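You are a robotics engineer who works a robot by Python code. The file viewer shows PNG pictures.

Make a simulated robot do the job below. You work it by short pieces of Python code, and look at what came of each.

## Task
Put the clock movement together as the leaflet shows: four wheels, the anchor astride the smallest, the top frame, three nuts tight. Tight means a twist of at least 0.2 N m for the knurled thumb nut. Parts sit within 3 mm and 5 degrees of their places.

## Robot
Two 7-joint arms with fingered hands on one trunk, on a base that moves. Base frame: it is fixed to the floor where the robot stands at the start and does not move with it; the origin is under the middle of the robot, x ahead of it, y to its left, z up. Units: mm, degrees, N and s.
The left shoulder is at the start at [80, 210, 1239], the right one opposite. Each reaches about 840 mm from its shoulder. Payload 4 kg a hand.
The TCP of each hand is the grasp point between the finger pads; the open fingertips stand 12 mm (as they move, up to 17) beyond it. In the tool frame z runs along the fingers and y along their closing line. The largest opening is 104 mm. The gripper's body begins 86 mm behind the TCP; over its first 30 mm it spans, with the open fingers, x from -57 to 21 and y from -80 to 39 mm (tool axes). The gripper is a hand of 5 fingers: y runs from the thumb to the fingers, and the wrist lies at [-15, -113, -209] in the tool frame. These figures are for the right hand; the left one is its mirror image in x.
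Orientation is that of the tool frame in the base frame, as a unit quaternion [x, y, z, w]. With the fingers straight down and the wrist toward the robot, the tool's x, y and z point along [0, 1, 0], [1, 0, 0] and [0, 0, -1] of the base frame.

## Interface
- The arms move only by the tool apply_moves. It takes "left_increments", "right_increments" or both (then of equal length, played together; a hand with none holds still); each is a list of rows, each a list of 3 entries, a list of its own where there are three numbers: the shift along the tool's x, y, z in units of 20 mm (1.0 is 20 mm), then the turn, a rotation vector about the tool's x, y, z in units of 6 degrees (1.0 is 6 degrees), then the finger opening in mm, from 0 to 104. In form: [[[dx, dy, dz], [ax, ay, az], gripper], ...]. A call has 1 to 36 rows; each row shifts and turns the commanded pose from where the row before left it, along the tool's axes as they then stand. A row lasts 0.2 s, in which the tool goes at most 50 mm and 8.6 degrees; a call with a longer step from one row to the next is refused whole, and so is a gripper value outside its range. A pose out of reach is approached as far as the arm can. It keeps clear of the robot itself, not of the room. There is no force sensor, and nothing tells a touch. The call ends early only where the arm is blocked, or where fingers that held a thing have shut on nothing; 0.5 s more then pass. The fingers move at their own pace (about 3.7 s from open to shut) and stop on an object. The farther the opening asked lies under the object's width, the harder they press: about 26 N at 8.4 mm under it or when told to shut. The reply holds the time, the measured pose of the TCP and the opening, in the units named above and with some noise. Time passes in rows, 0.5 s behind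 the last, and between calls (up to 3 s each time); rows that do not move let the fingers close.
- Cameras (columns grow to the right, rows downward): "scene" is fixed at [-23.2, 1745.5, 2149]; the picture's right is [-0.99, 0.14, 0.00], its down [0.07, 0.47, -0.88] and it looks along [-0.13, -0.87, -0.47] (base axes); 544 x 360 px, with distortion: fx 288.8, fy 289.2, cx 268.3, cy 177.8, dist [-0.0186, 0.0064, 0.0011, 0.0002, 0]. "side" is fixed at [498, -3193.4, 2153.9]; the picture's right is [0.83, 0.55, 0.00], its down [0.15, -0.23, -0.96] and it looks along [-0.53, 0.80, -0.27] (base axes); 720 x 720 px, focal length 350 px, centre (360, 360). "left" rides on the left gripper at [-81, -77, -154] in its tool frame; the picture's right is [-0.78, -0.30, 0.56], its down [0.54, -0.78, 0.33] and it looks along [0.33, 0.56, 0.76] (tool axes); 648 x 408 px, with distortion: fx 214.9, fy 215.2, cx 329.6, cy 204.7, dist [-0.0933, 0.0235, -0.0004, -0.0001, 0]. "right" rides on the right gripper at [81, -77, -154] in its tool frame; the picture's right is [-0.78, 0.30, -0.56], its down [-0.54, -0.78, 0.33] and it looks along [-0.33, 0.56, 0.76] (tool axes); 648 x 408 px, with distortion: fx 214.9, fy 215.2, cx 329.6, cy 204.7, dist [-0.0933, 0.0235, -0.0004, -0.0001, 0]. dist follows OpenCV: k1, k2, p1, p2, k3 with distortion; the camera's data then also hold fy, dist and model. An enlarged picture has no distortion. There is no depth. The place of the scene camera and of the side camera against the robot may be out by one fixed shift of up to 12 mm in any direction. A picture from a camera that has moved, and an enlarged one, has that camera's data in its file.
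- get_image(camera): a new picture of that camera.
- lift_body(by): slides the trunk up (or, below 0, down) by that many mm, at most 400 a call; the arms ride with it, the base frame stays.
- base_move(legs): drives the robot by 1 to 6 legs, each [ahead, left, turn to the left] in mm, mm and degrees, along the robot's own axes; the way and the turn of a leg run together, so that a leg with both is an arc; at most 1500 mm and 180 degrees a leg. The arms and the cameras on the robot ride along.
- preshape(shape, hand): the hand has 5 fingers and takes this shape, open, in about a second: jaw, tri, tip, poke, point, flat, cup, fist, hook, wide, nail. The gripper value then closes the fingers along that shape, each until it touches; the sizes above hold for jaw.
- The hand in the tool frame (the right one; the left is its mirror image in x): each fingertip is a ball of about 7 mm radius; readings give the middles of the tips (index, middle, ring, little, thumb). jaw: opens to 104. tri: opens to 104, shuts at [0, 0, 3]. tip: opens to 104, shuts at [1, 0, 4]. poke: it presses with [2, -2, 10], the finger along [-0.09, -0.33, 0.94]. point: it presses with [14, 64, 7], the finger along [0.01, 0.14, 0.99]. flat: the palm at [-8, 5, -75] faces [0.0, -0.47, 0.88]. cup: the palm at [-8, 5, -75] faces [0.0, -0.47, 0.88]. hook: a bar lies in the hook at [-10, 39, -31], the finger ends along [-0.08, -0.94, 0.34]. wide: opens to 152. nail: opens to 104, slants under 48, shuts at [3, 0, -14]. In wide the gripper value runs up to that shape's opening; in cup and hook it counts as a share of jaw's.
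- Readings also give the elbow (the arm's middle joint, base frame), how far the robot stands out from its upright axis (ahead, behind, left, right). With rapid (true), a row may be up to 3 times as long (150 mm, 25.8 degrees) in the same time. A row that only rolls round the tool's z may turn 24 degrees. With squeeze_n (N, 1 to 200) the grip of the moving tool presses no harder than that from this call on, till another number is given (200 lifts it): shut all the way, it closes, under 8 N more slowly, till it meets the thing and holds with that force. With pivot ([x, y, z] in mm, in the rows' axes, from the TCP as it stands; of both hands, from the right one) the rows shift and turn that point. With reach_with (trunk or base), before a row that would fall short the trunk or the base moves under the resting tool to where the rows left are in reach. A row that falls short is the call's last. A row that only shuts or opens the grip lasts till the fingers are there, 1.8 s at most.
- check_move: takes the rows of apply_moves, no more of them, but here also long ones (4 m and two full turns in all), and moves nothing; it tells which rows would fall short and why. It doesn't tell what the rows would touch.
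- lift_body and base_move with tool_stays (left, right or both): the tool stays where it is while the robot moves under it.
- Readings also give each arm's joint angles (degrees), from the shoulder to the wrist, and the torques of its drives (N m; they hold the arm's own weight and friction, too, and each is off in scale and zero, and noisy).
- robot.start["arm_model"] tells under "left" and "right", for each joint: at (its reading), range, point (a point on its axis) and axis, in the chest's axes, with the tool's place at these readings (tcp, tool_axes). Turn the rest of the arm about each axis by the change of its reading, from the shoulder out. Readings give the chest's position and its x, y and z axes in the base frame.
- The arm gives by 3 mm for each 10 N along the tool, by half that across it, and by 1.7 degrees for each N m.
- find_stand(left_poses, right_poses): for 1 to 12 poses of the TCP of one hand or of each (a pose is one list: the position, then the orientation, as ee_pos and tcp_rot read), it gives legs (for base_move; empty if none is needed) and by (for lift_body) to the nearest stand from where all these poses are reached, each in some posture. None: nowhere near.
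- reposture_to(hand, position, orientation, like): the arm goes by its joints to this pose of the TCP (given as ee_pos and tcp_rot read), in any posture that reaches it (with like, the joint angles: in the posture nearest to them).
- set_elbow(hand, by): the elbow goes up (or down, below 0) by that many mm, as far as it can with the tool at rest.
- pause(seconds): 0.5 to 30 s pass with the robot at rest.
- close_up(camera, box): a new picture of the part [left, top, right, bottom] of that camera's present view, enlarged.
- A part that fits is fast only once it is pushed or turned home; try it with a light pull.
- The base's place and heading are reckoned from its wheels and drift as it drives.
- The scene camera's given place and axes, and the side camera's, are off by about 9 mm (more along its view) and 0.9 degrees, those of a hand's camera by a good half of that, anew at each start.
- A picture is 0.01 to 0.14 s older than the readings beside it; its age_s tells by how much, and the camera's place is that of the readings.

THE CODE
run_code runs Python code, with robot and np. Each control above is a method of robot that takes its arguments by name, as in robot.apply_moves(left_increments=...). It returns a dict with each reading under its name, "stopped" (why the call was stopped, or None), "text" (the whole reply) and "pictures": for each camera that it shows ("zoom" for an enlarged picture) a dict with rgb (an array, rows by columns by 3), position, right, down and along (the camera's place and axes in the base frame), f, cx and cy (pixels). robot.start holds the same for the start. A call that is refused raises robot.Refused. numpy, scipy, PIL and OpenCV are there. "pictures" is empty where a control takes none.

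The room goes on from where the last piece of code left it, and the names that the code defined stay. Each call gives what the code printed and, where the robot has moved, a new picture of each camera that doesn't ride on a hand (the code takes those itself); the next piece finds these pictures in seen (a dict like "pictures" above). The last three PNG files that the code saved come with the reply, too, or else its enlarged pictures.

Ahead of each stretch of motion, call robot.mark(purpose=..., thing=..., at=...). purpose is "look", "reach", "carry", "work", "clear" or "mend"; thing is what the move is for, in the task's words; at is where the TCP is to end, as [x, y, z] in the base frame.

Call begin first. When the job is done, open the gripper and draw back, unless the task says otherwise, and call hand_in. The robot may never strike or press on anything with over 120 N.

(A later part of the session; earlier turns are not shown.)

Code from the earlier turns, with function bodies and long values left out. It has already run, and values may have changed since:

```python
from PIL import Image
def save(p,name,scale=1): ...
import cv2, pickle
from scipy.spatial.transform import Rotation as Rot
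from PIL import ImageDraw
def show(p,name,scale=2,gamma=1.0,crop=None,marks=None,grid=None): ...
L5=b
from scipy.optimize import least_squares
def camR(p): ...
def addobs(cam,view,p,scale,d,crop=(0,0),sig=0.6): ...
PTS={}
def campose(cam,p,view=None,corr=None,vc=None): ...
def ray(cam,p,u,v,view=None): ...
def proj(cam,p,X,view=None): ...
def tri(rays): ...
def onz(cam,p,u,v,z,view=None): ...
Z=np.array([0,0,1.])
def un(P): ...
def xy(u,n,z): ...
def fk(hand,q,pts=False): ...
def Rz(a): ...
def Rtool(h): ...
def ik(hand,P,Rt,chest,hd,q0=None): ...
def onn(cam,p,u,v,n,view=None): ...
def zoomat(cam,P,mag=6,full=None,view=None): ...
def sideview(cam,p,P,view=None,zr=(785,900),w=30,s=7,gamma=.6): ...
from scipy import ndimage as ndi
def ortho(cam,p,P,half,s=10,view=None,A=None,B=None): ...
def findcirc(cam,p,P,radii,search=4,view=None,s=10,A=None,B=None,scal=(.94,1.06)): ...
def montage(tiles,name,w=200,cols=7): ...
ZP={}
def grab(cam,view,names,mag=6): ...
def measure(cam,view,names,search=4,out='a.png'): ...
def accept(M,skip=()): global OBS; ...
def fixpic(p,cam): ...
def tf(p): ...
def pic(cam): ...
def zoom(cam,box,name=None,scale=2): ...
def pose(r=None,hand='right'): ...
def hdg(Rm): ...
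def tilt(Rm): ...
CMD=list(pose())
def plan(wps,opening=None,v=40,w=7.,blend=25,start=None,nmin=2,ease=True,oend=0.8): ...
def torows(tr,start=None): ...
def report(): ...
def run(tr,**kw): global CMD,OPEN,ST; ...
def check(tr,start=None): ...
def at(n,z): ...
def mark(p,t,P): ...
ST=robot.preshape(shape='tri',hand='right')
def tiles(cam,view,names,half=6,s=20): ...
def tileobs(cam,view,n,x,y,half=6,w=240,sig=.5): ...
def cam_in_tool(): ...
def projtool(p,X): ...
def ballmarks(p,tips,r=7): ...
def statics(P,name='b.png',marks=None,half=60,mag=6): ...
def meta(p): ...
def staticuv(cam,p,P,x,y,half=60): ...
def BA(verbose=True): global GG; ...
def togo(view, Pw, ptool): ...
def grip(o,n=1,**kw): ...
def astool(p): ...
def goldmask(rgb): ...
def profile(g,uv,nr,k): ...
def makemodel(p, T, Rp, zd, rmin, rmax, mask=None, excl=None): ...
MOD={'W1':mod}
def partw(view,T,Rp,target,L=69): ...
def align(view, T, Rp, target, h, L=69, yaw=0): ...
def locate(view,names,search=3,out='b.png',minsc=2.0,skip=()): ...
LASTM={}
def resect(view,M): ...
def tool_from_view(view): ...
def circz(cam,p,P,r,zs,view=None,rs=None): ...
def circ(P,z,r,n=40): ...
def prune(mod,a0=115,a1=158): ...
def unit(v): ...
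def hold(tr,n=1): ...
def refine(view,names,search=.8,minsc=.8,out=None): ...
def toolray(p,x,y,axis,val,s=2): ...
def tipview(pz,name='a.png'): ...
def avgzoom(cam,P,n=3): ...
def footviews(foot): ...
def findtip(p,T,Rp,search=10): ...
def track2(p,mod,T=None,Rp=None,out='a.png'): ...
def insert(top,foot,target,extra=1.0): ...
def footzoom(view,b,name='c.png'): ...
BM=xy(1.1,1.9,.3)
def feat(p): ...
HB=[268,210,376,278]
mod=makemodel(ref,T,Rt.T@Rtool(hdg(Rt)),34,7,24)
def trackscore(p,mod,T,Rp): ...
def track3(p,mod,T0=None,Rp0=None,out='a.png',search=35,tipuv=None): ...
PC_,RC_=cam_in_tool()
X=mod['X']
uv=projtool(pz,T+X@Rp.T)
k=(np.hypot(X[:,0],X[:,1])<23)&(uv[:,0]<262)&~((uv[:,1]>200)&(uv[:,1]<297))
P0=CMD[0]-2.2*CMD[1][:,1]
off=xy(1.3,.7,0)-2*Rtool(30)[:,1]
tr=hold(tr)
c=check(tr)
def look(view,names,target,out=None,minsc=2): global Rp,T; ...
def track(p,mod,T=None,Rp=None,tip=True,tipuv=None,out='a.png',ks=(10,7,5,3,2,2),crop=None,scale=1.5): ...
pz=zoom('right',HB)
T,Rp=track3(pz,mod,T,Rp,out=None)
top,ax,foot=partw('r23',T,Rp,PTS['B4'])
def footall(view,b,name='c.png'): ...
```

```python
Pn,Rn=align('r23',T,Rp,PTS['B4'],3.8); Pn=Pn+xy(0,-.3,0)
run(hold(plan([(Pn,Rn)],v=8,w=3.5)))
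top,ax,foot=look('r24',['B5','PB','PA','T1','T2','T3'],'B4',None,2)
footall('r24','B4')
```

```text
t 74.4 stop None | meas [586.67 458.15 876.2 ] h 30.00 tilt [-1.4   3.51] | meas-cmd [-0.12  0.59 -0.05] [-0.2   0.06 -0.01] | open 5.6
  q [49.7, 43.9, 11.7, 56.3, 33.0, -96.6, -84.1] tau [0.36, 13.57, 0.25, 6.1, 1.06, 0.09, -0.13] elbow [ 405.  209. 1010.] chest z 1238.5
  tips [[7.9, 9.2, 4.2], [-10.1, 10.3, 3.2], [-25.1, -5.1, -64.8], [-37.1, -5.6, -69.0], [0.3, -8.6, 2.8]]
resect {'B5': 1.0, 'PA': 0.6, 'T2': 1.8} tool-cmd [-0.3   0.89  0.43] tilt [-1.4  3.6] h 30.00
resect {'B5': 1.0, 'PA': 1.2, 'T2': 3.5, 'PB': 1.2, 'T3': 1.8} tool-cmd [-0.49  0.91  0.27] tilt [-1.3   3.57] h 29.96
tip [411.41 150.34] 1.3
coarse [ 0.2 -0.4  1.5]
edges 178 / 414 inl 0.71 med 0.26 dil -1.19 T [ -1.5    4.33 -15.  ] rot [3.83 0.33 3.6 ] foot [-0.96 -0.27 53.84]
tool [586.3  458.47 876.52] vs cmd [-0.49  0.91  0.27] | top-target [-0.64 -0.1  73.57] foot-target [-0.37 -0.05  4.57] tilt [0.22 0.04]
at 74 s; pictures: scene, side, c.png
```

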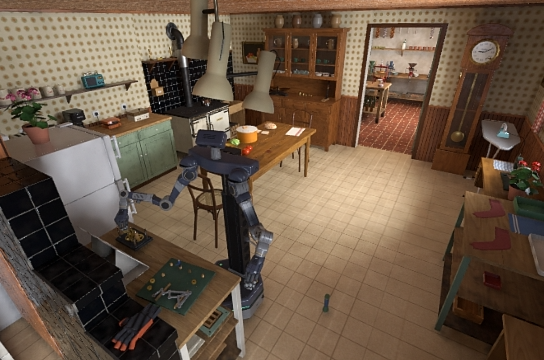

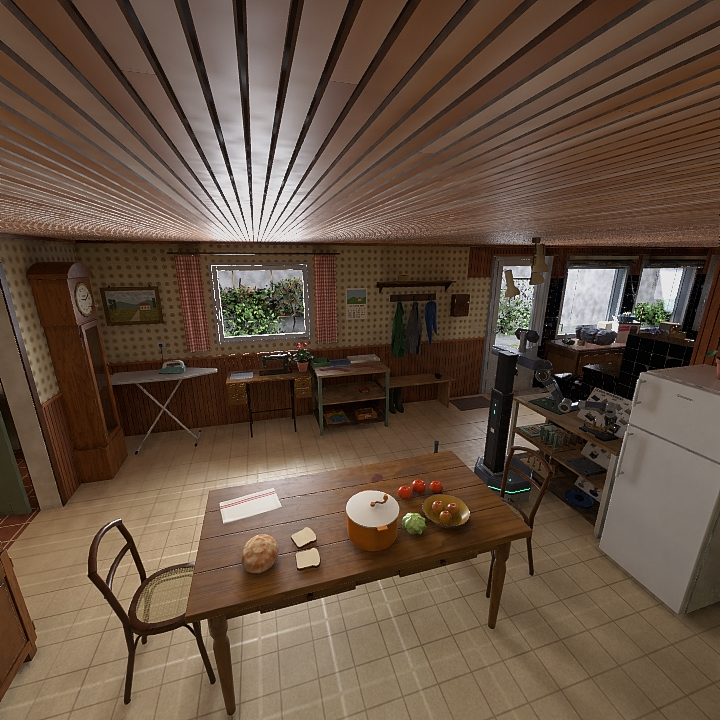

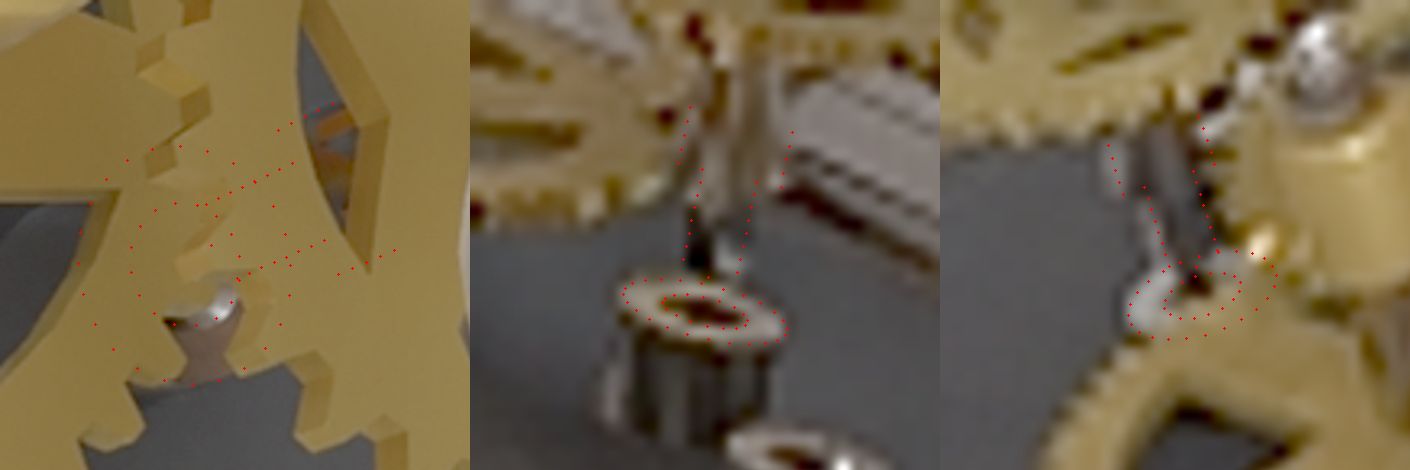

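```python
tau0=ST['right_joint torques']
d=xy(0,-.6,0)
run(plan([(CMD[0]+d-Z*1,None),(CMD[0]+d-Z*7,None)],v=2.5,blend=.2,ease=False))
if ST['right_joint torques'][3]>tau0[3]-.9 and ST['right_joint torques'][1]>tau0[1]-1.8:
    run(plan([(CMD[0]+xy(.2,.2,-8.5),None)],v=3,ease=False))
top,ax,foot=look('r25',['B5','PB','PA','T1','T2','T3'],'B4','a.png',2)
```

```text
t 75.2 stop None | meas [587.28 457.76 869.1 ] h 30.00 tilt [-1.31  3.58] | meas-cmd [ 0.49  0.8  -0.15] [-0.14 -0.03 -0.02] | open 5.6
  q [49.8, 43.4, 11.8, 55.8, 33.0, -95.9, -84.8] tau [0.07, 12.51, 0.21, 6.39, 0.96, 0.12, -0.08] elbow [ 407.  207. 1007.] chest z 1238.4
  tips [[7.9, 9.2, 4.2], [-10.1, 10.3, 3.2], [-25.1, -5.1, -64.8], [-37.1, -5.6, -69.0], [0.3, -8.6, 2.8]]
t 76.1 stop None | meas [586.55 457.37 860.6 ] h 30.00 tilt [-1.38  3.67] | meas-cmd [-0.44  0.22 -0.15] [-0.04  0.03 -0.02] | open 5.6
  q [49.9, 43.1, 11.8, 54.7, 33.0, -94.8, -85.7] tau [0.21, 12.33, 0.17, 5.85, 0.74, 0.02, -0.08] elbow [ 404.  204. 1006.] chest z 1238.5
  tips [[7.9, 9.2, 4.2], [-10.1, 10.3, 3.2], [-25.1, -5.1, -64.8], [-37.1, -5.6, -69.0], [0.3, -8.6, 2.8]]
resect {'B5': 1.0, 'PA': 0.4, 'T2': 1.9} tool-cmd [-0.18  0.16  1.11] tilt [-1.39  3.67] h 29.94
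resect {'B5': 1.1, 'PA': 1.0, 'T2': 3.8, 'PB': 1.5, 'T3': 2.0} tool-cmd [-0.37  0.17  0.99] tilt [-1.28  3.63] h 29.90
tip [410.81 150.55] 1.25
coarse [-0.4 -0.4  0. ]
edges 146 / 414 inl 0.73 med 0.27 dil -1.49 T [ -1.43   4.27 -14.97] rot [ 3.42 -0.03  3.21] foot [-1.36  0.16 53.91]
tool [586.62 457.32 861.74] vs cmd [-0.37  0.17  0.99] | top-target [-0.34 -1.34 58.75] foot-target [  0.1   -0.57 -10.24] tilt [0.37 0.64]
at 76 s; pictures: scene, side, b.png, a.png
```

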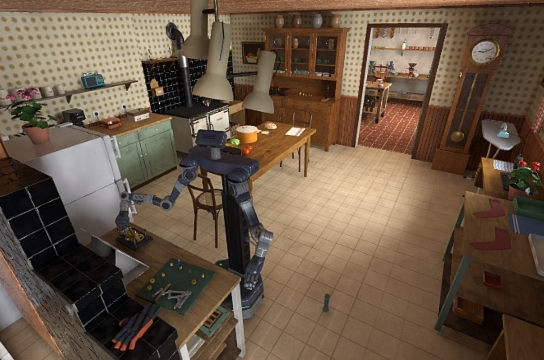

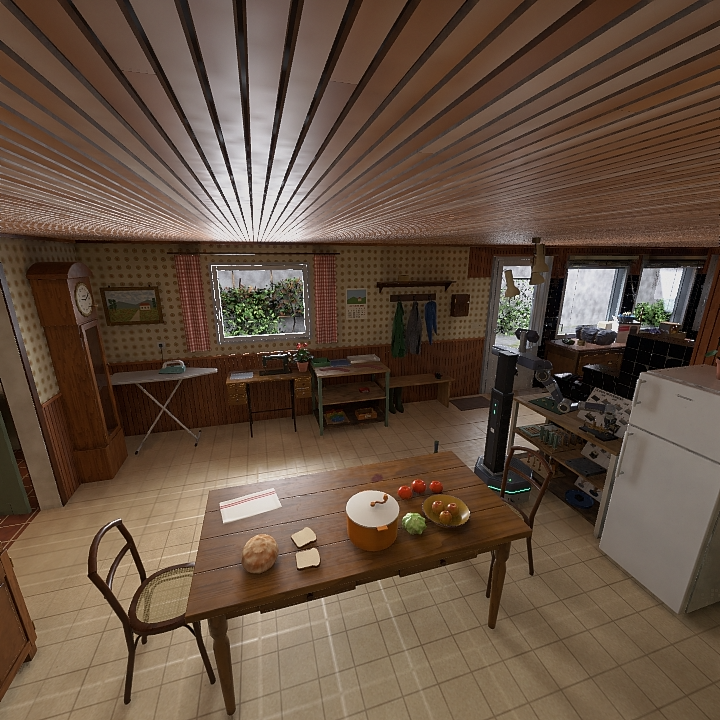

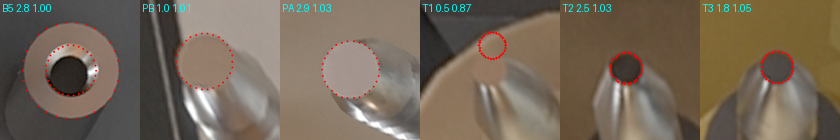

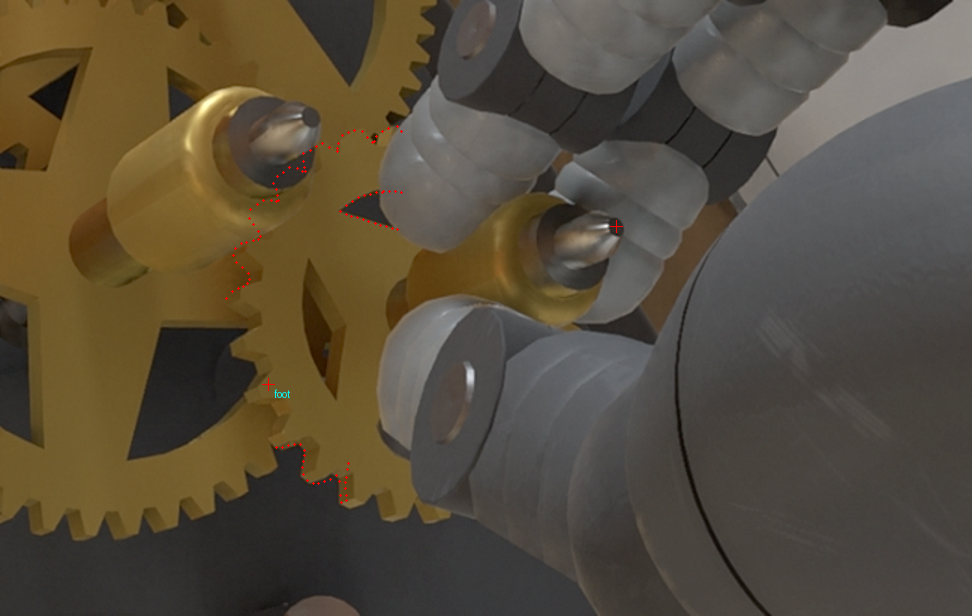

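```python
ims=[]
zt=PTS['AN'][2]-34
for cam,vw,p in[('right','r7',ZP['r7']['AN']),('right','r21',ZP['r21']['AN']),('right','r1',ZP['r1']['AN']),('left','l0',L5)]:
    im=((ortho(cam,p,at('AN',zt),30,6.5,vw)/255.)**.6*255).astype(np.uint8).copy(); cv2.circle(im,(195,195),2,(255,0,0),-1); ims.append(im)
Image.fromarray(np.hstack(ims)).save('a.png')
d=un(PTS['B4']-PTS['B5']); print(np.degrees(np.arctan2(d[1],d[0])),np.hypot(*d[:2]))
```

```text
144.43124767285738 31.988183519120273
at 76 s; pictures: a.png
```

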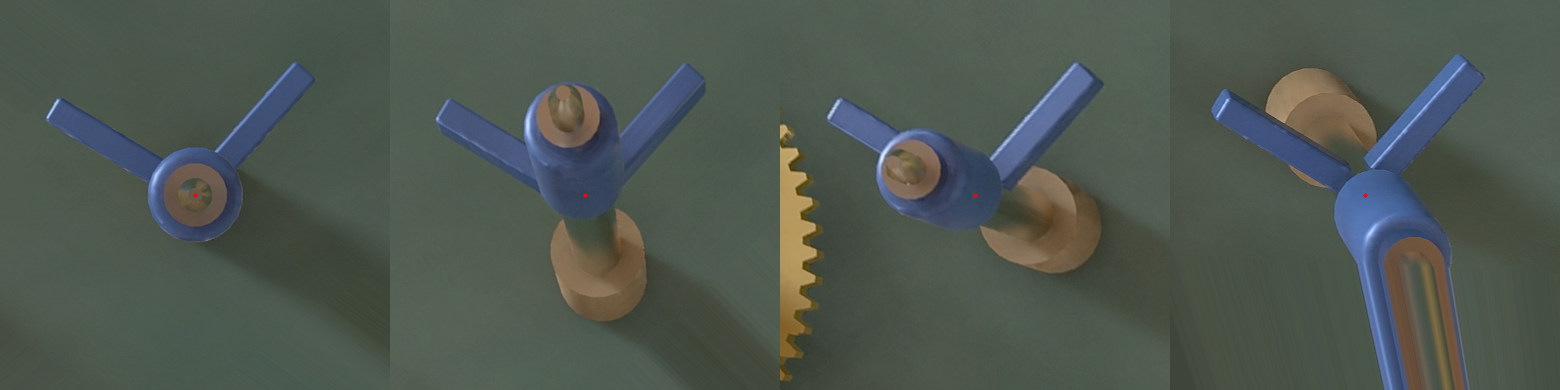

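```python
mark('clear','smallest wheel',CMD[0]+Z*70)
grip(21)
top,ax,foot=look('r26',['B5','PB','PA','T2','T3'],'B4',None,2)
mark('reach','anchor',at('AN',850))
tr=hold(plan([(CMD[0]+Z*72,None),(at('AN',922)+BM,Rtool(-60)),(at('AN',886)+BM,None)],21,blend=30))
c=check(tr)
if 'every row' in c['text']:
    run(tr)
    locate('r27',['AN','N3','FA','FC','F3','F5','N2','N1'],minsc=2,skip=['AN'],out=None); refine('r27',['AN','N3','FA','FC','F3','F5','N1','N2'],.8,out='b.png')
    Pt,Rt=tool_from_view('r27'); print(Rt.T@(PTS['AN']-Pt))
    def profileview(cam,x=0):
        im=ortho(cam,avgzoom(cam,Pt,2),Pt+Rt@[x,10,-30],55,6,None,Rt[:,1],-Rt[:,2]); I=Image.fromarray(((im/255.)**.55*255).astype(np.uint8)); d=ImageDraw.Draw(I)
        for y in range(-40,66,10):
            d.text(((y-10+55)*6,2),str(y),fill=(255,255,0))
            for z in range(-80,21,10): d.ellipse([(y+45)*6-1,(z+85)*6-1,(y+45)*6+1,(z+85)*6+1],fill=(255,0,0)); d.text((2,(z+85)*6),str(z),fill=(255,255,0))
        return np.array(I)
    Image.fromarray(np.hstack([profileview('side',-9),profileview('scene',0)])).save('c.png')
    zoom('right',[220,140,420,320],'a.png',1.5)
```

```text
t 77.6 stop None | meas [587.22 457.97 861.8 ] h 30.12 tilt [-1.38  3.67] | meas-cmd [0.23 0.81 1.05] [-0.04  0.03  0.1 ] | open 21.0
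  q [49.9, 43.1, 11.8, 54.7, 33.0, -94.8, -85.7] tau [0.07, 12.77, 0.04, 6.42, 0.91, 0.11, -0.07] elbow [ 404.  204. 1006.] chest z 1238.4
  tips [[8.2, 16.7, 3.8], [-9.3, 17.2, 4.5], [-24.8, -5.5, -57.1], [-36.9, -8.5, -64.2], [0.3, -18.1, 2.4]]
resect {'B5': 1.1, 'PA': 0.4, 'T2': 1.9} tool-cmd [-0.46 -0.3   0.54] tilt [-1.4   3.62] h 29.98
resect {'B5': 1.0, 'PA': 1.0, 'T2': 3.7, 'PB': 1.7, 'T3': 2.3} tool-cmd [-0.66 -0.29  0.41] tilt [-1.28  3.58] h 29.93
tip [422.6  146.76] 1.18
coarse [1.4 0.8 1.5]
edges 148 / 414 inl 0.7 med 0.42 dil -1.92 T [ -3.03   5.79 -14.96] rot [4.53 1.04 3.12] foot [-1.63  0.38 53.82]
tool [586.33 456.86 861.16] vs cmd [-0.66 -0.29  0.41] | top-target [-0.01  0.33 58.27] foot-target [ -0.06  -0.75 -10.72] tilt [-0.04 -0.89]
check: every row is in reach
right fingertips at the last pose, as now bent (base frame): [[369.0, 333.0, 882.0], [366.0, 317.0, 882.0], [340.0, 306.0, 944.0], [336.0, 294.0, 949.0], [333.0, 332.0, 883.0]]
t 82.1 stop None | meas [ 41.54 482.07 886.1 ] h -59.75 tilt [0.13 0.1 ] | meas-cmd [-1.3   1.62 -0.2 ] [ 0.09 -0.13  0.25] | open 21.0
  q [-43.1, 38.0, -1.0, 68.7, -38.5, -111.2, 90.4] tau [0.32, 10.84, -0.45, 6.11, -0.75, 0.03, -0.12] elbow [151. 204. 990.] chest z 1239.2
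  tips [[8.2, 16.7, 3.8], [-9.3, 17.2, 4.5], [-25.0, -7.9, -55.8], [-36.9, -9.1, -61.4], [0.3, -18.1, 2.4]]
resect {'N3': 0.3, 'FC': 0.4, 'F3': 0.6, 'F5': 0.5, 'N2': 0.9, 'N1': 0.9} tool-cmd [-2.83  0.37 -0.28] tilt [0.23 0.14] h -59.78
resect {'N3': 0.6, 'FC': 0.4, 'F3': 1.0, 'F5': 0.1, 'N2': 0.3, 'N1': 0.6, 'AN': 0.6} tool-cmd [-2.92  0.28 -0.53] tilt [0.24 0.19] h -59.80
[-2.81  0.37 20.94]
at 82 s; pictures: scene, side, b.png, c.png, a.png
```

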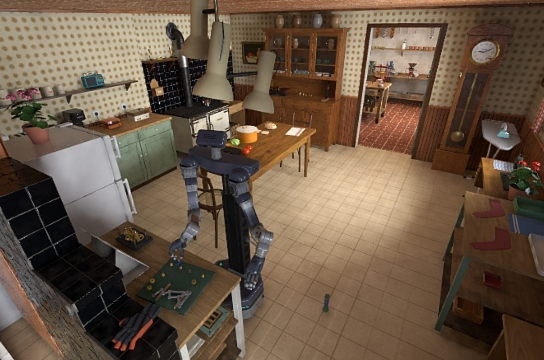

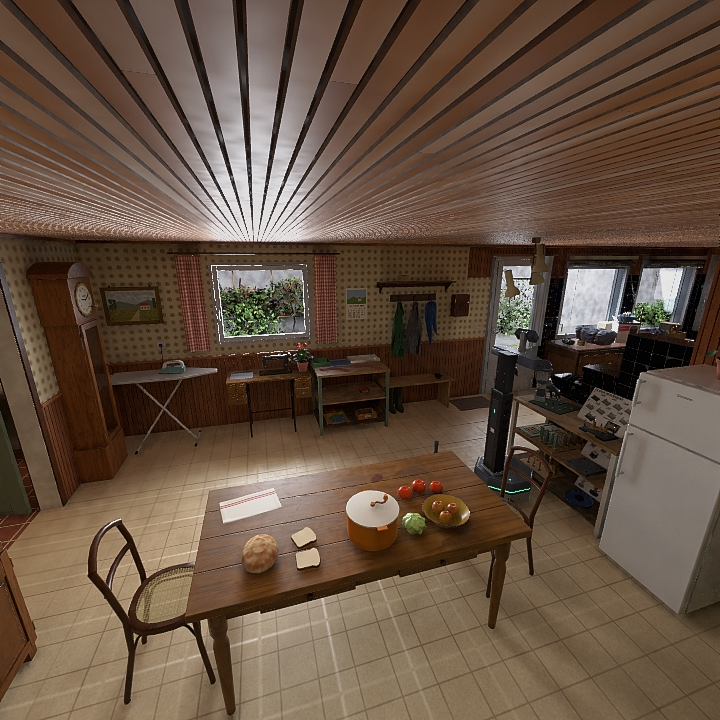

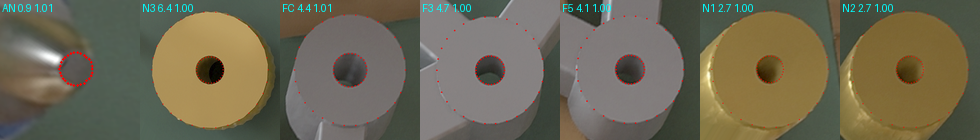

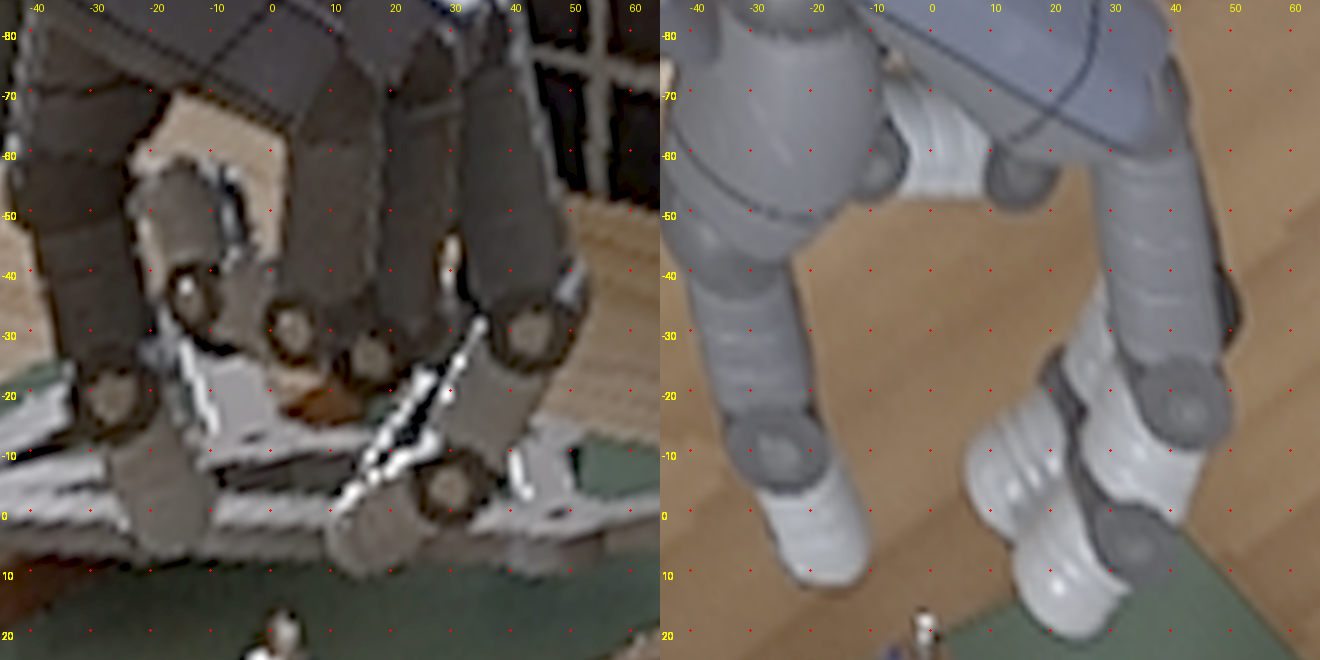

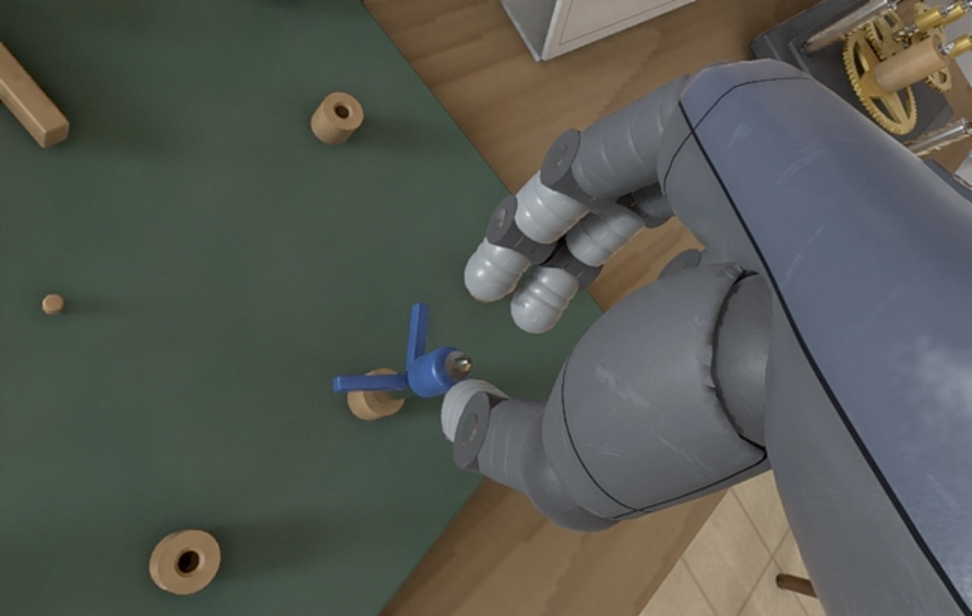

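```python
accept(LASTM['r27']); accept(LASTM['r22']); BA(['AN','B5','PC']); PC_,RC_=cam_in_tool()
for i in '12345': PTS['T'+i]=PTS['B'+i]+Z*58.8
def feat(p):
    g=p['rgb'].astype(np.float32)+6; c=(g[...,2]-g[...,0])/(g[...,0]+g[...,2]); c=np.clip(c,0.04,.4)
    return ndi.gaussian_filter(np.dstack([c,0*c,0*c]),(.8,.8,0))
G=togo('r27',PTS['AN'],[-.2,.9,-12.3])
run(hold(plan([(G+Z*22,None),(G,None)],21,v=16,blend=8)))
locate('r28',['AN','N3','FC','F3','F5','N2','N1'],minsc=2,skip=['AN'],out=None); refine('r28',['AN','N3','FC','F3','F5','N1','N2'],.8)
Pt,Rt=tool_from_view('r28'); T=Rt.T@(PTS['AN']-Pt); print('in tool',T); hp=hdg(Rt)
ref=zoom('right',HB); mod=makemodel(ref,T,Rt.T@Rtool(hp),35.5,9,28,mask=feat(ref)[...,0]>.17); prune(mod,100,175); mod['thr']=.035; MOD['AN']=mod
print(projtool(ref,T)); findtip(ref,T,mod['R'])
show(ref,'b.png',1.5,.7,marks=projtool(ref,T+mod['X'][::3]@mod['R'].T).tolist())
if np.hypot(T[0]+.2,T[1]-.9)<1.0:
    grip(0,squeeze_n=10)
    T,Rp=track3(zoom('right',HB),mod)
```

```text
rms 0.43 [] G [ 1.52 -1.49 -0.19]
right [ 5.46  1.85  3.77 -0.22 -0.03  0.03] [0.33 0.35 0.56 0.05 0.05 0.05]
r21 [ 0.79  0.49 -0.67  0.02 -0.   -0.  ]
r27 [ 0.34 -0.52 -0.01  0.09 -0.06 -0.02]
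r22 [ 1.05 -0.29  0.8   0.03 -0.02 -0.  ]
AN [ 41.78 478.68 864.94] [0.39 0.35 0.59]
B5 [612.47 443.34 818.16] [0.6  0.49 0.65]
PC [625.88 494.35 889.95] [0.62 0.51 0.61]
t 84.5 stop None | meas [ 43.59 477.06 853.2 ] h -59.75 tilt [0.13 0.1 ] | meas-cmd [-0.22 -0.87  0.08] [ 0.09 -0.13  0.25] | open 21.0
  q [-43.3, 34.9, -0.7, 66.8, -37.7, -107.3, 93.6] tau [0.23, 10.55, -0.35, 6.22, -0.76, -0.04, -0.09] elbow [150. 193. 984.] chest z 1239.2
  tips [[8.2, 16.7, 3.8], [-9.3, 17.2, 4.5], [-25.0, -7.9, -55.8], [-36.9, -9.1, -61.4], [0.3, -18.1, 2.4]]
resect {'N3': 0.2, 'FC': 0.4, 'F3': 0.6, 'F5': 0.1, 'N2': 0.5, 'N1': 0.5} tool-cmd [-0.3  -1.36 -0.31] tilt [0.27 0.08] h -59.79
resect {'N3': 0.2, 'FC': 0.5, 'F3': 0.6, 'F5': 0.3, 'N2': 0.6, 'N1': 0.5} tool-cmd [-0.31 -1.37 -0.33] tilt [0.27 0.08] h -59.79
in tool [  2.67  -0.36 -12.16]
[[365.77 168.72]]
tip [366.97 167.92] 1.12
at 85 s; pictures: scene, side, b.png
```

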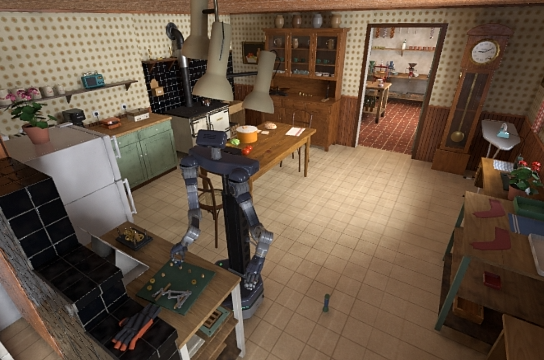

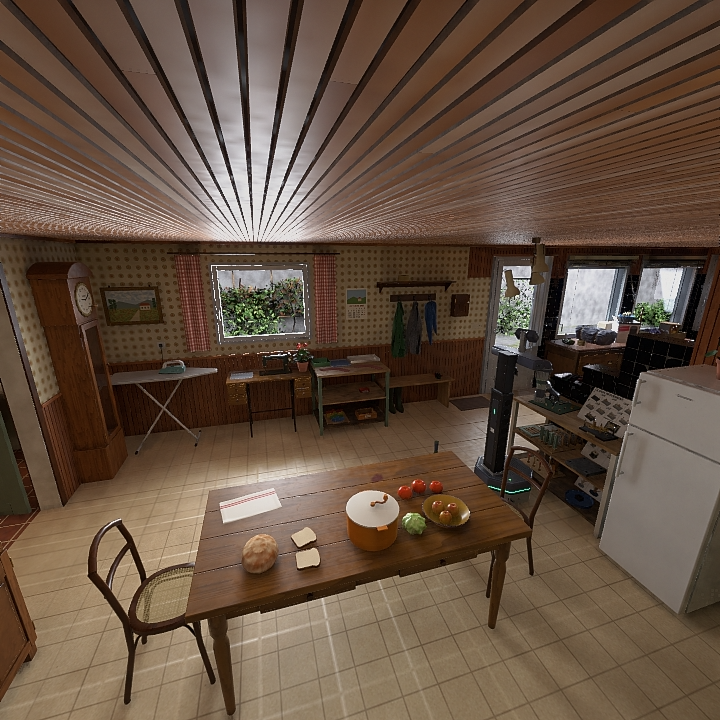

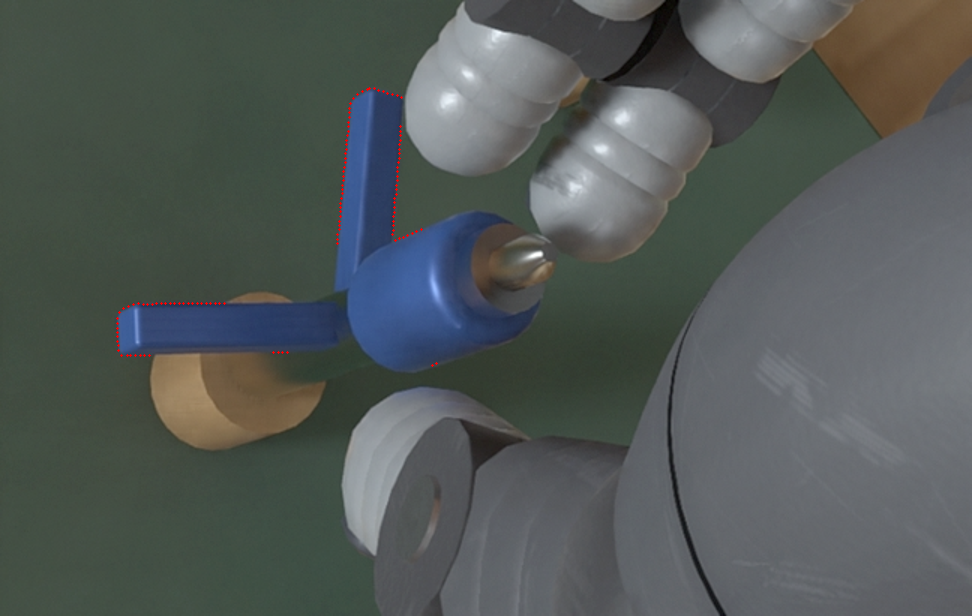

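```python
G=togo('r28',PTS['AN'],[-.2,.8,-12.5])
run(plan([(G,None)],16,v=4,nmin=1,ease=False))
uv=findtip(zoom('right',HB),T,mod['R'],45); T=toolray(ref,uv[0]+.5,uv[1]+.5,2,-12.5,1); print(T)
if np.hypot(T[0]+.2,T[1]-.9)<1.2:
    grip(0,squeeze_n=10)
    T,Rp=track3(zoom('right',HB),mod,T)
```

```text
t 85.2 stop None | meas [ 42.24 479.48 851.5 ] h -59.75 tilt [0.13 0.1 ] | meas-cmd [ 0.88 -0.36 -1.27] [ 0.09 -0.13  0.25] | open 20.2
  q [-43.3, 35.5, -0.6, 65.8, -37.6, -106.9, 93.8] tau [-0.06, 10.55, -0.4, 6.25, -0.77, -0.02, -0.08] elbow [155. 197. 982.] chest z 1239.2
  tips [[8.6, 15.8, 2.8], [-9.2, 13.9, 3.1], [-25.0, -7.9, -55.8], [-35.7, -7.9, -62.1], [0.9, -13.6, 0.9]]
tip [388.57 176.52] 1.16
[ -0.86   0.29 -12.5 ]
t 86.8 stop None | meas [ 41.94 479.21 851.1 ] h -59.75 tilt [0.13 0.1 ] | meas-cmd [ 0.58 -0.63 -1.67] [ 0.09 -0.13  0.25] | open 4.2
  q [-43.4, 35.5, -0.6, 65.7, -37.6, -106.9, 93.9] tau [-0.18, 11.09, -0.53, 6.3, -0.82, -0.03, -0.07] elbow [155. 197. 982.] chest z 1239.2
  tips [[8.0, 8.2, 3.7], [-9.8, 7.6, 3.5], [-25.4, -6.8, -60.2], [-35.6, -8.3, -65.9], [-0.1, -11.0, 2.4]]
tip [389.17 163.32] 1.02
coarse [ 1.4 -0.4  1.5]
edges 225 / 361 inl 0.92 med 0.24 dil -0.67 T [  0.13   1.63 -13.31] rot [ 2.03 -0.59  2.24] foot [-0.54 -0.83 55.64]
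at 87 s; pictures: scene, side, a.png
```

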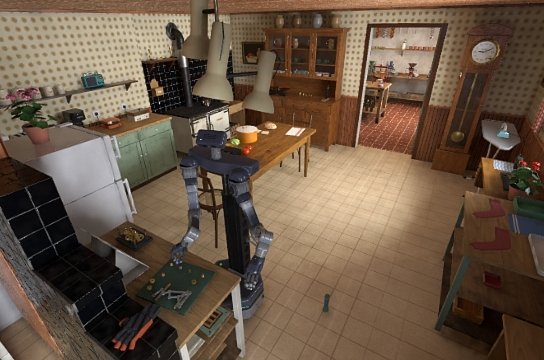

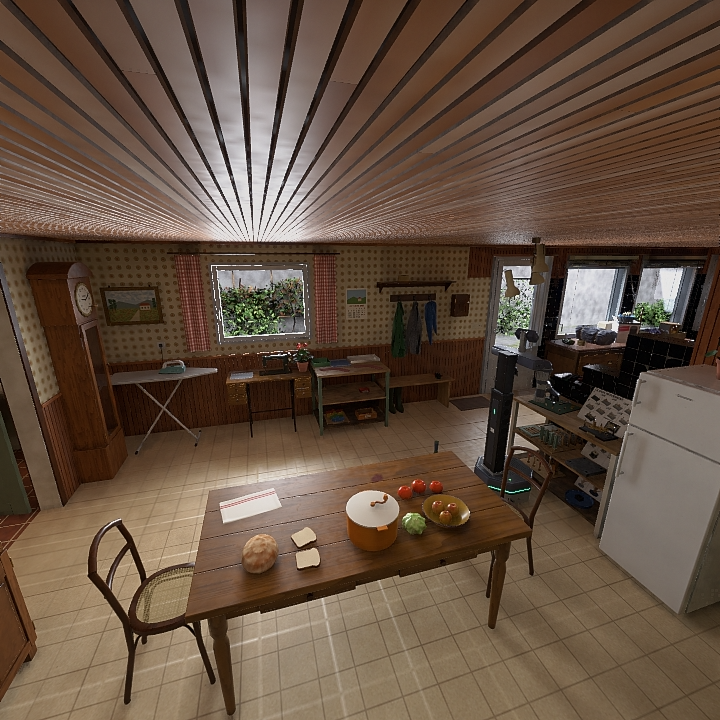

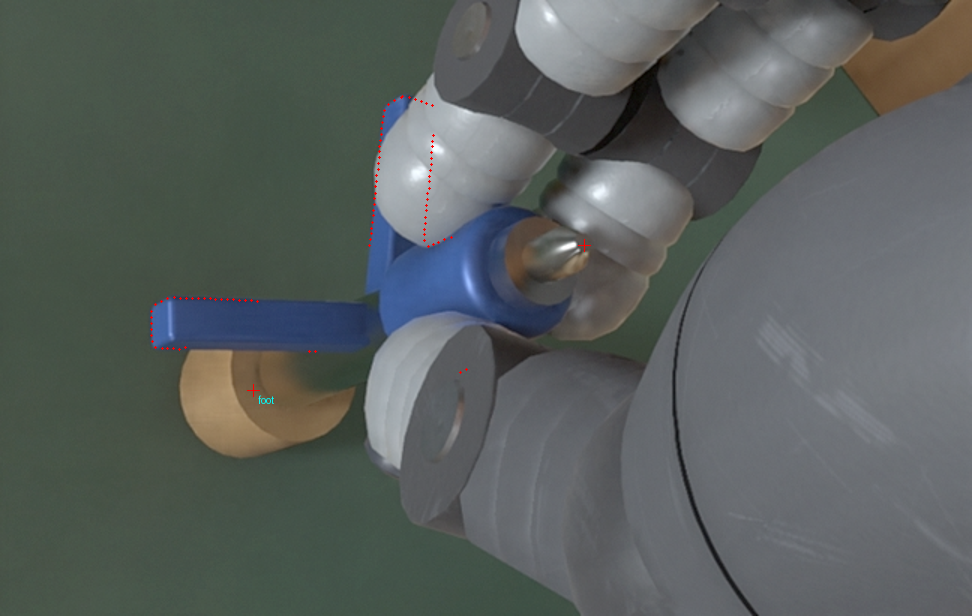

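```python
mod['T'][2]=-13.2
BIS=Rtool(hp).T@xy(np.cos(np.radians(98.5)),np.sin(np.radians(98.5)),0)  # bisector in part frame
def ancyaw(view):
    Pt,Rt=tool_from_view(view); b=un(Rt@Rp@BIS); a=np.degrees(np.arctan2(b[1],b[0])); print('bisector %.2f'%a); return 144.4-a
P0=CMD[0].copy(); off=xy(2,-1,0)
mark('carry','anchor',at('B5',864))
tr=plan([(P0+Z*15,None)],v=7.5,ease=False)
tr+=plan([(P0+Z*45,None),(xy(370,450,968),Rtool(-30)),(at('B5',968)+off,Rtool(-11.7)),(at('B5',887)+off,None)],start=tr[-1][:2],blend=40)
tr=hold(tr,2); print(len(tr)); c=check(tr)
if 'every row' in c['text']:
    run(tr)
    top,ax,foot=look('r29',['B5','PB','PA','T1','T2','T3','T4'],'B5','a.png',2); ancyaw('r29')
    footall('r29','B5')
```

```text
24
check: every row is in reach
right fingertips at the last pose, as now bent (base frame): [[756.0, -67.0, 883.0], [765.0, -81.0, 883.0], [763.0, -103.0, 947.0], [768.0, -113.0, 953.0], [745.0, -86.0, 884.0]]
t 91.9 stop None | meas [616.22 441.21 886.4 ] h -11.63 tilt [0.16 0.28] | meas-cmd [ 1.75 -1.13 -0.6 ] [ 0.28 -0.16  0.06] | open 1.9
  q [37.3, 35.7, 27.2, 76.3, 13.2, -84.6, -50.4] tau [0.43, 11.83, -1.06, 6.31, 0.61, 0.69, -0.12] elbow [352. 216. 984.] chest z 1239.5
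  tips [[9.4, 7.8, 3.4], [-9.8, 7.6, 3.5], [-25.1, -4.1, -65.7], [-36.4, -5.1, -70.2], [-1.2, -10.3, 3.4]]
resect {'B5': 0.1} tool-cmd [ 1.49 -0.88  0.37] tilt [0.2  0.23] h -11.78
resect {'B5': 1.5, 'PB': 2.0, 'PA': 1.5, 'T1': 1.8, 'T2': 3.2, 'T3': 2.6, 'T4': 1.7} tool-cmd [ 1.35 -1.19  0.95] tilt [0.19 0.22] h -11.76
tip [391.95 164.53] 1.35
coarse [-0.4  0.8 -1.5]
edges 192 / 361 inl 0.84 med 0.26 dil -0.24 T [ -0.34   1.71 -13.31] rot [2.27 0.32 1.53] foot [ 0.08 -1.03 55.64]
tool [615.82 441.15 887.95] vs cmd [ 1.35 -1.19  0.95] | top-target [ 3.98 -0.64 83.1 ] foot-target [ 3.24 -2.97 14.14] tilt [-0.61 -1.93]
bisector 145.01
at 92 s; pictures: scene, side, b.png, a.png, c.png
```

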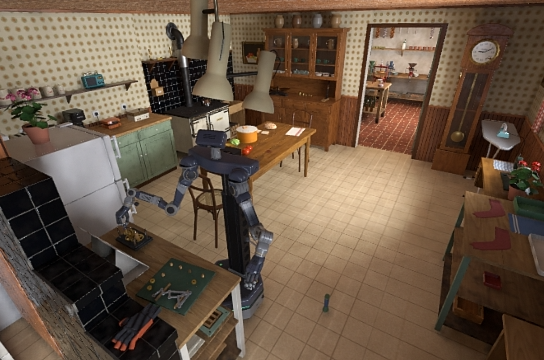

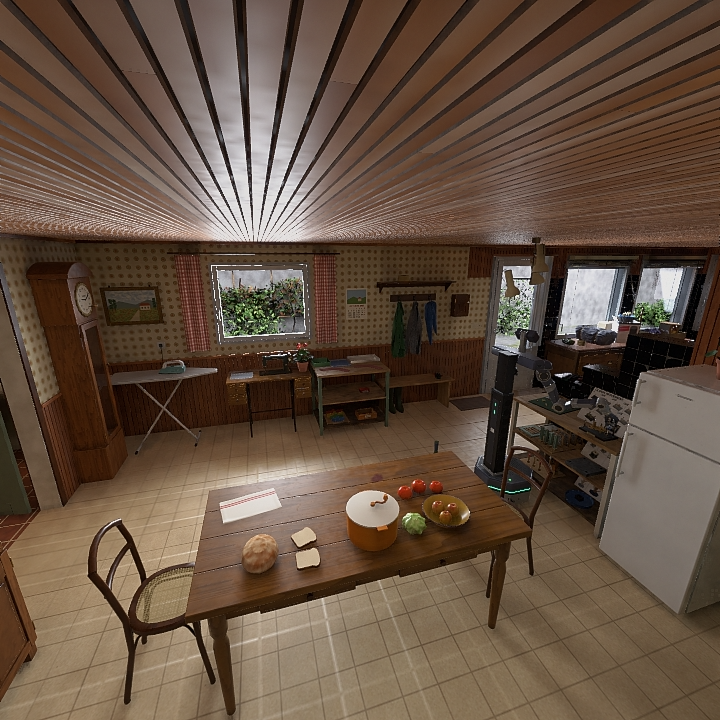

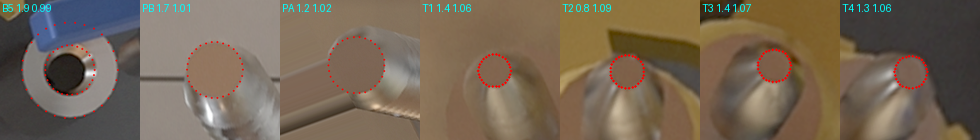

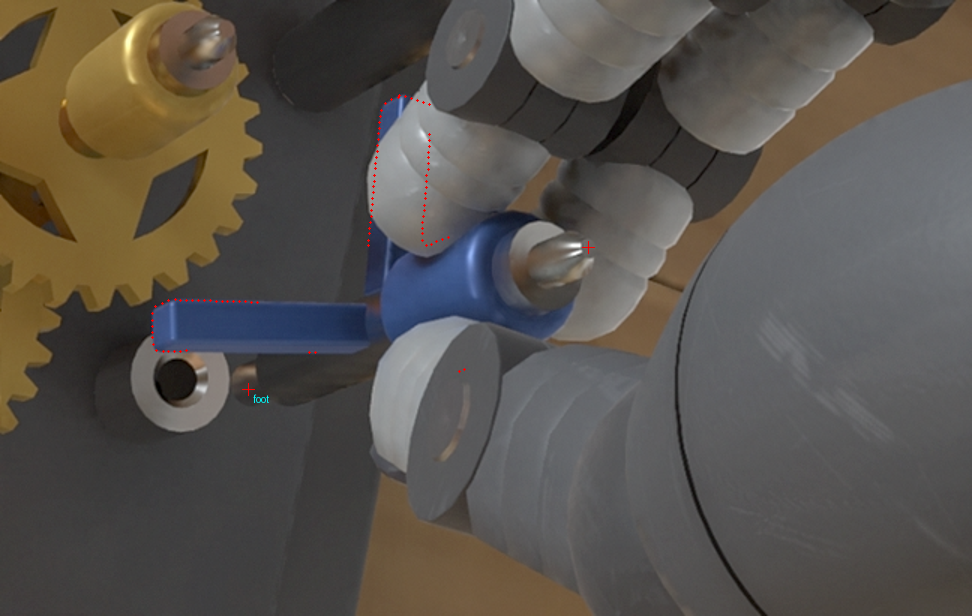

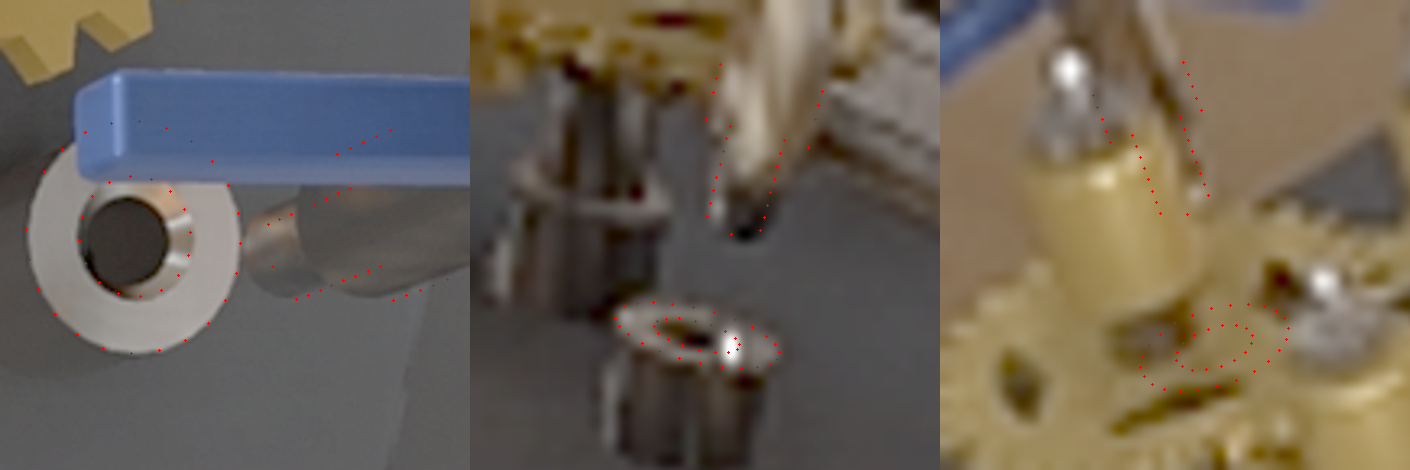

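```python
def fixmodel(dfoot):
    global Rp,BIS
    D=Rot.from_rotvec(np.cross([0,0,1.],Rp.T@np.array(dfoot)/69)).as_matrix()
    mod['X']=mod['X']@D; mod['X2']=mod['X2']@D; BIS=D.T@BIS; Rp=Rp@D
fixmodel([.1,.9,0])
Pn,Rn=align('r29',T,Rp,PTS['B5'],4.0,yaw=-.6)
run(hold(plan([(Pn,Rn)],v=8,w=3.5)))
top,ax,foot=look('r30',['PB','PA','T1','T2','T3','T4'],'B5',None,2); ancyaw('r30')
footall('r30','B5')
```

```text
t 93.2 stop None | meas [612.15 443.22 877.  ] h -12.15 tilt [0.37 1.28] | meas-cmd [ 1.55 -0.04  0.13] [0.1  0.18 0.16] | open 1.9
  q [36.4, 33.6, 27.7, 76.8, 14.3, -82.1, -50.4] tau [-0.28, 11.16, -1.11, 6.72, 0.74, 0.56, -0.07] elbow [345. 206. 980.] chest z 1239.5
  tips [[9.4, 7.8, 3.4], [-9.8, 7.6, 3.5], [-25.1, -4.1, -65.7], [-36.4, -5.1, -70.2], [-1.2, -10.3, 3.4]]
resect {} tool-cmd [ 1.39 -0.48 -0.01] tilt [0.48 1.29] h -12.22
resect {'PB': 0.6, 'T1': 1.2, 'T2': 3.5, 'T3': 2.3, 'T4': 1.0} tool-cmd [ 1.2  -0.24 -0.11] tilt [0.47 1.31] h -12.26
tip [392.56 164.93] 1.37
coarse [0.2 0.2 0. ]
edges 188 / 361 inl 0.74 med 0.26 dil -0.79 T [ -0.26   1.51 -13.66] rot [1.29 0.05 1.03] foot [-0.18 -0.04 55.32]
tool [611.81 443.03 876.76] vs cmd [ 1.2  -0.24 -0.11] | top-target [-0.21  0.79 72.29] foot-target [-0.04  0.87  3.29] tilt [0.14 0.06]
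bisector 144.99
at 93 s; pictures: scene, side, c.png
```

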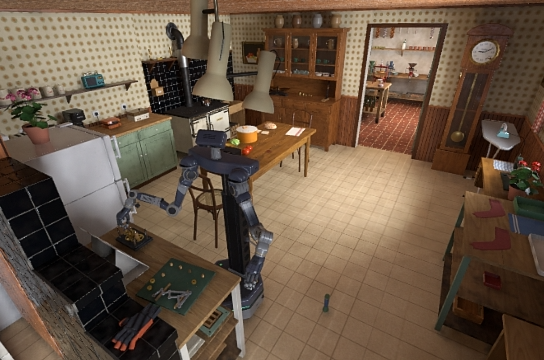

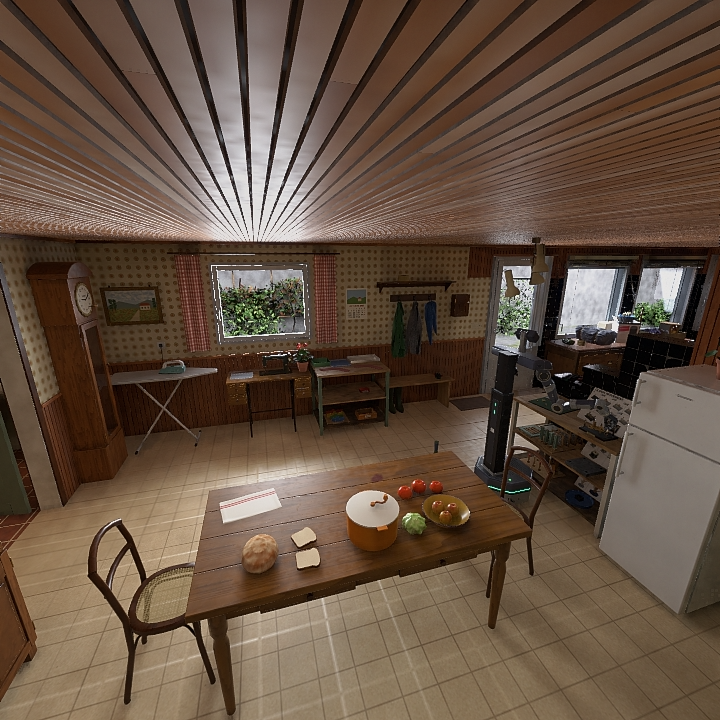

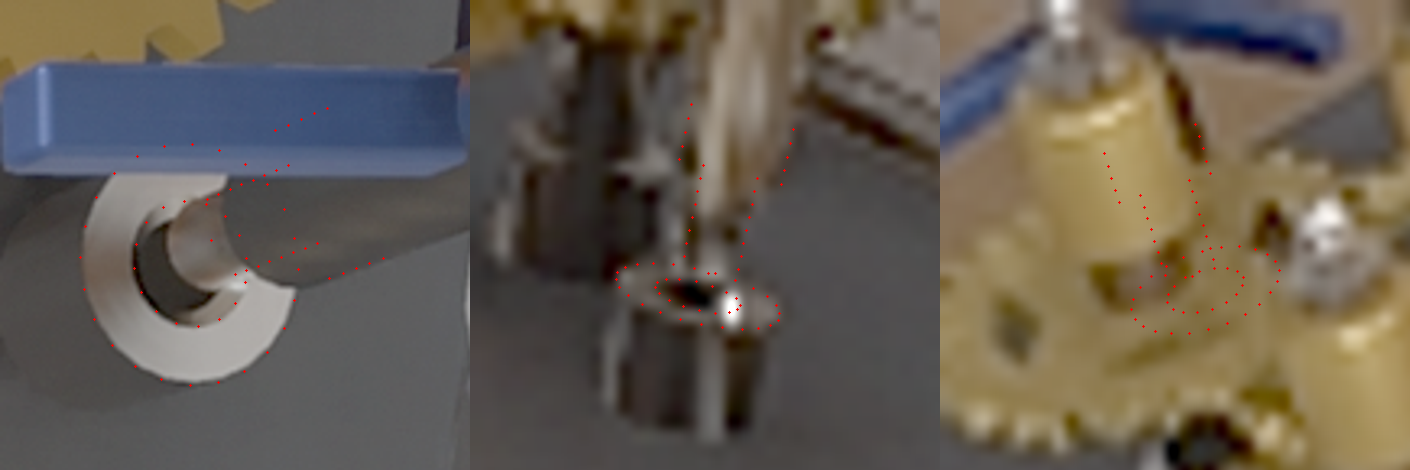

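```python
tau0=ST['right_joint torques']
d=xy(0,-.7,0)
run([(CMD[0]+d-Z*.3,Rz(-.5)@CMD[1],0),(CMD[0]+d-Z*2,Rz(-.5)@CMD[1],0),(CMD[0]+d-Z*4,Rz(-.5)@CMD[1],0),(CMD[0]+d-Z*6,Rz(-.5)@CMD[1],0)])
if ST['right_joint torques'][3]>tau0[3]-.9 and ST['right_joint torques'][1]>tau0[1]-1.8:
    run(plan([(CMD[0]+xy(0,.1,-8.3),None)],v=3,ease=False))
top,ax,foot=look('r31',['PB','PA','T1','T2','T3','T4'],'B5','a.png',2); ancyaw('r31')
```

```text
t 95.0 stop None | meas [611.03 443.42 871.  ] h -12.71 tilt [0.52 1.2 ] | meas-cmd [0.43 0.86 0.13] [0.03 0.05 0.09] | open 2.2
  q [36.1, 32.8, 27.8, 76.6, 14.3, -80.9, -50.1] tau [-0.49, 10.47, -1.22, 6.74, 0.7, 0.55, 0.01] elbow [344. 204. 978.] chest z 1239.5
  tips [[9.4, 7.8, 3.4], [-9.8, 7.6, 3.5], [-25.1, -4.1, -65.7], [-36.4, -5.1, -70.2], [0.1, -11.2, 3.2]]
t 96.1 stop None | meas [611.58 443.11 862.6 ] h -12.71 tilt [0.49 1.31] | meas-cmd [0.98 0.45 0.03] [0.14 0.07 0.09] | open 3.2
  q [36.1, 32.3, 27.9, 75.8, 14.7, -79.7, -50.6] tau [0.23, 9.66, -1.07, 5.2, 0.42, 0.27, -0.1] elbow [340. 203. 975.] chest z 1239.5
  tips [[9.4, 7.8, 3.4], [-9.8, 7.6, 3.5], [-25.1, -4.1, -65.7], [-36.4, -5.1, -70.2], [0.1, -11.2, 3.2]]
resect {} tool-cmd [-0.01  0.23  0.54] tilt [0.66 1.29] h -12.74
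resect {'PB': 0.7, 'T1': 1.4, 'T2': 3.7, 'T3': 2.7, 'T4': 0.6} tool-cmd [ 0.16 -0.5   0.92] tilt [0.63 1.31] h -12.78
tip [390.54 163.33] 1.29
coarse [-0.4 -1.6  1.5]
edges 176 / 361 inl 0.68 med 0.48 dil -0.63 T [ -0.1    1.77 -13.26] rot [ 0.75 -1.56  2.02] foot [-1.97  0.83 55.71]
tool [610.76 442.16 863.49] vs cmd [ 0.16 -0.5   0.92] | top-target [-1.37  0.22 58.62] foot-target [  1.     0.47 -10.33] tilt [1.97 0.2 ]
bisector 143.44
at 96 s; pictures: scene, side, b.png, a.png
```

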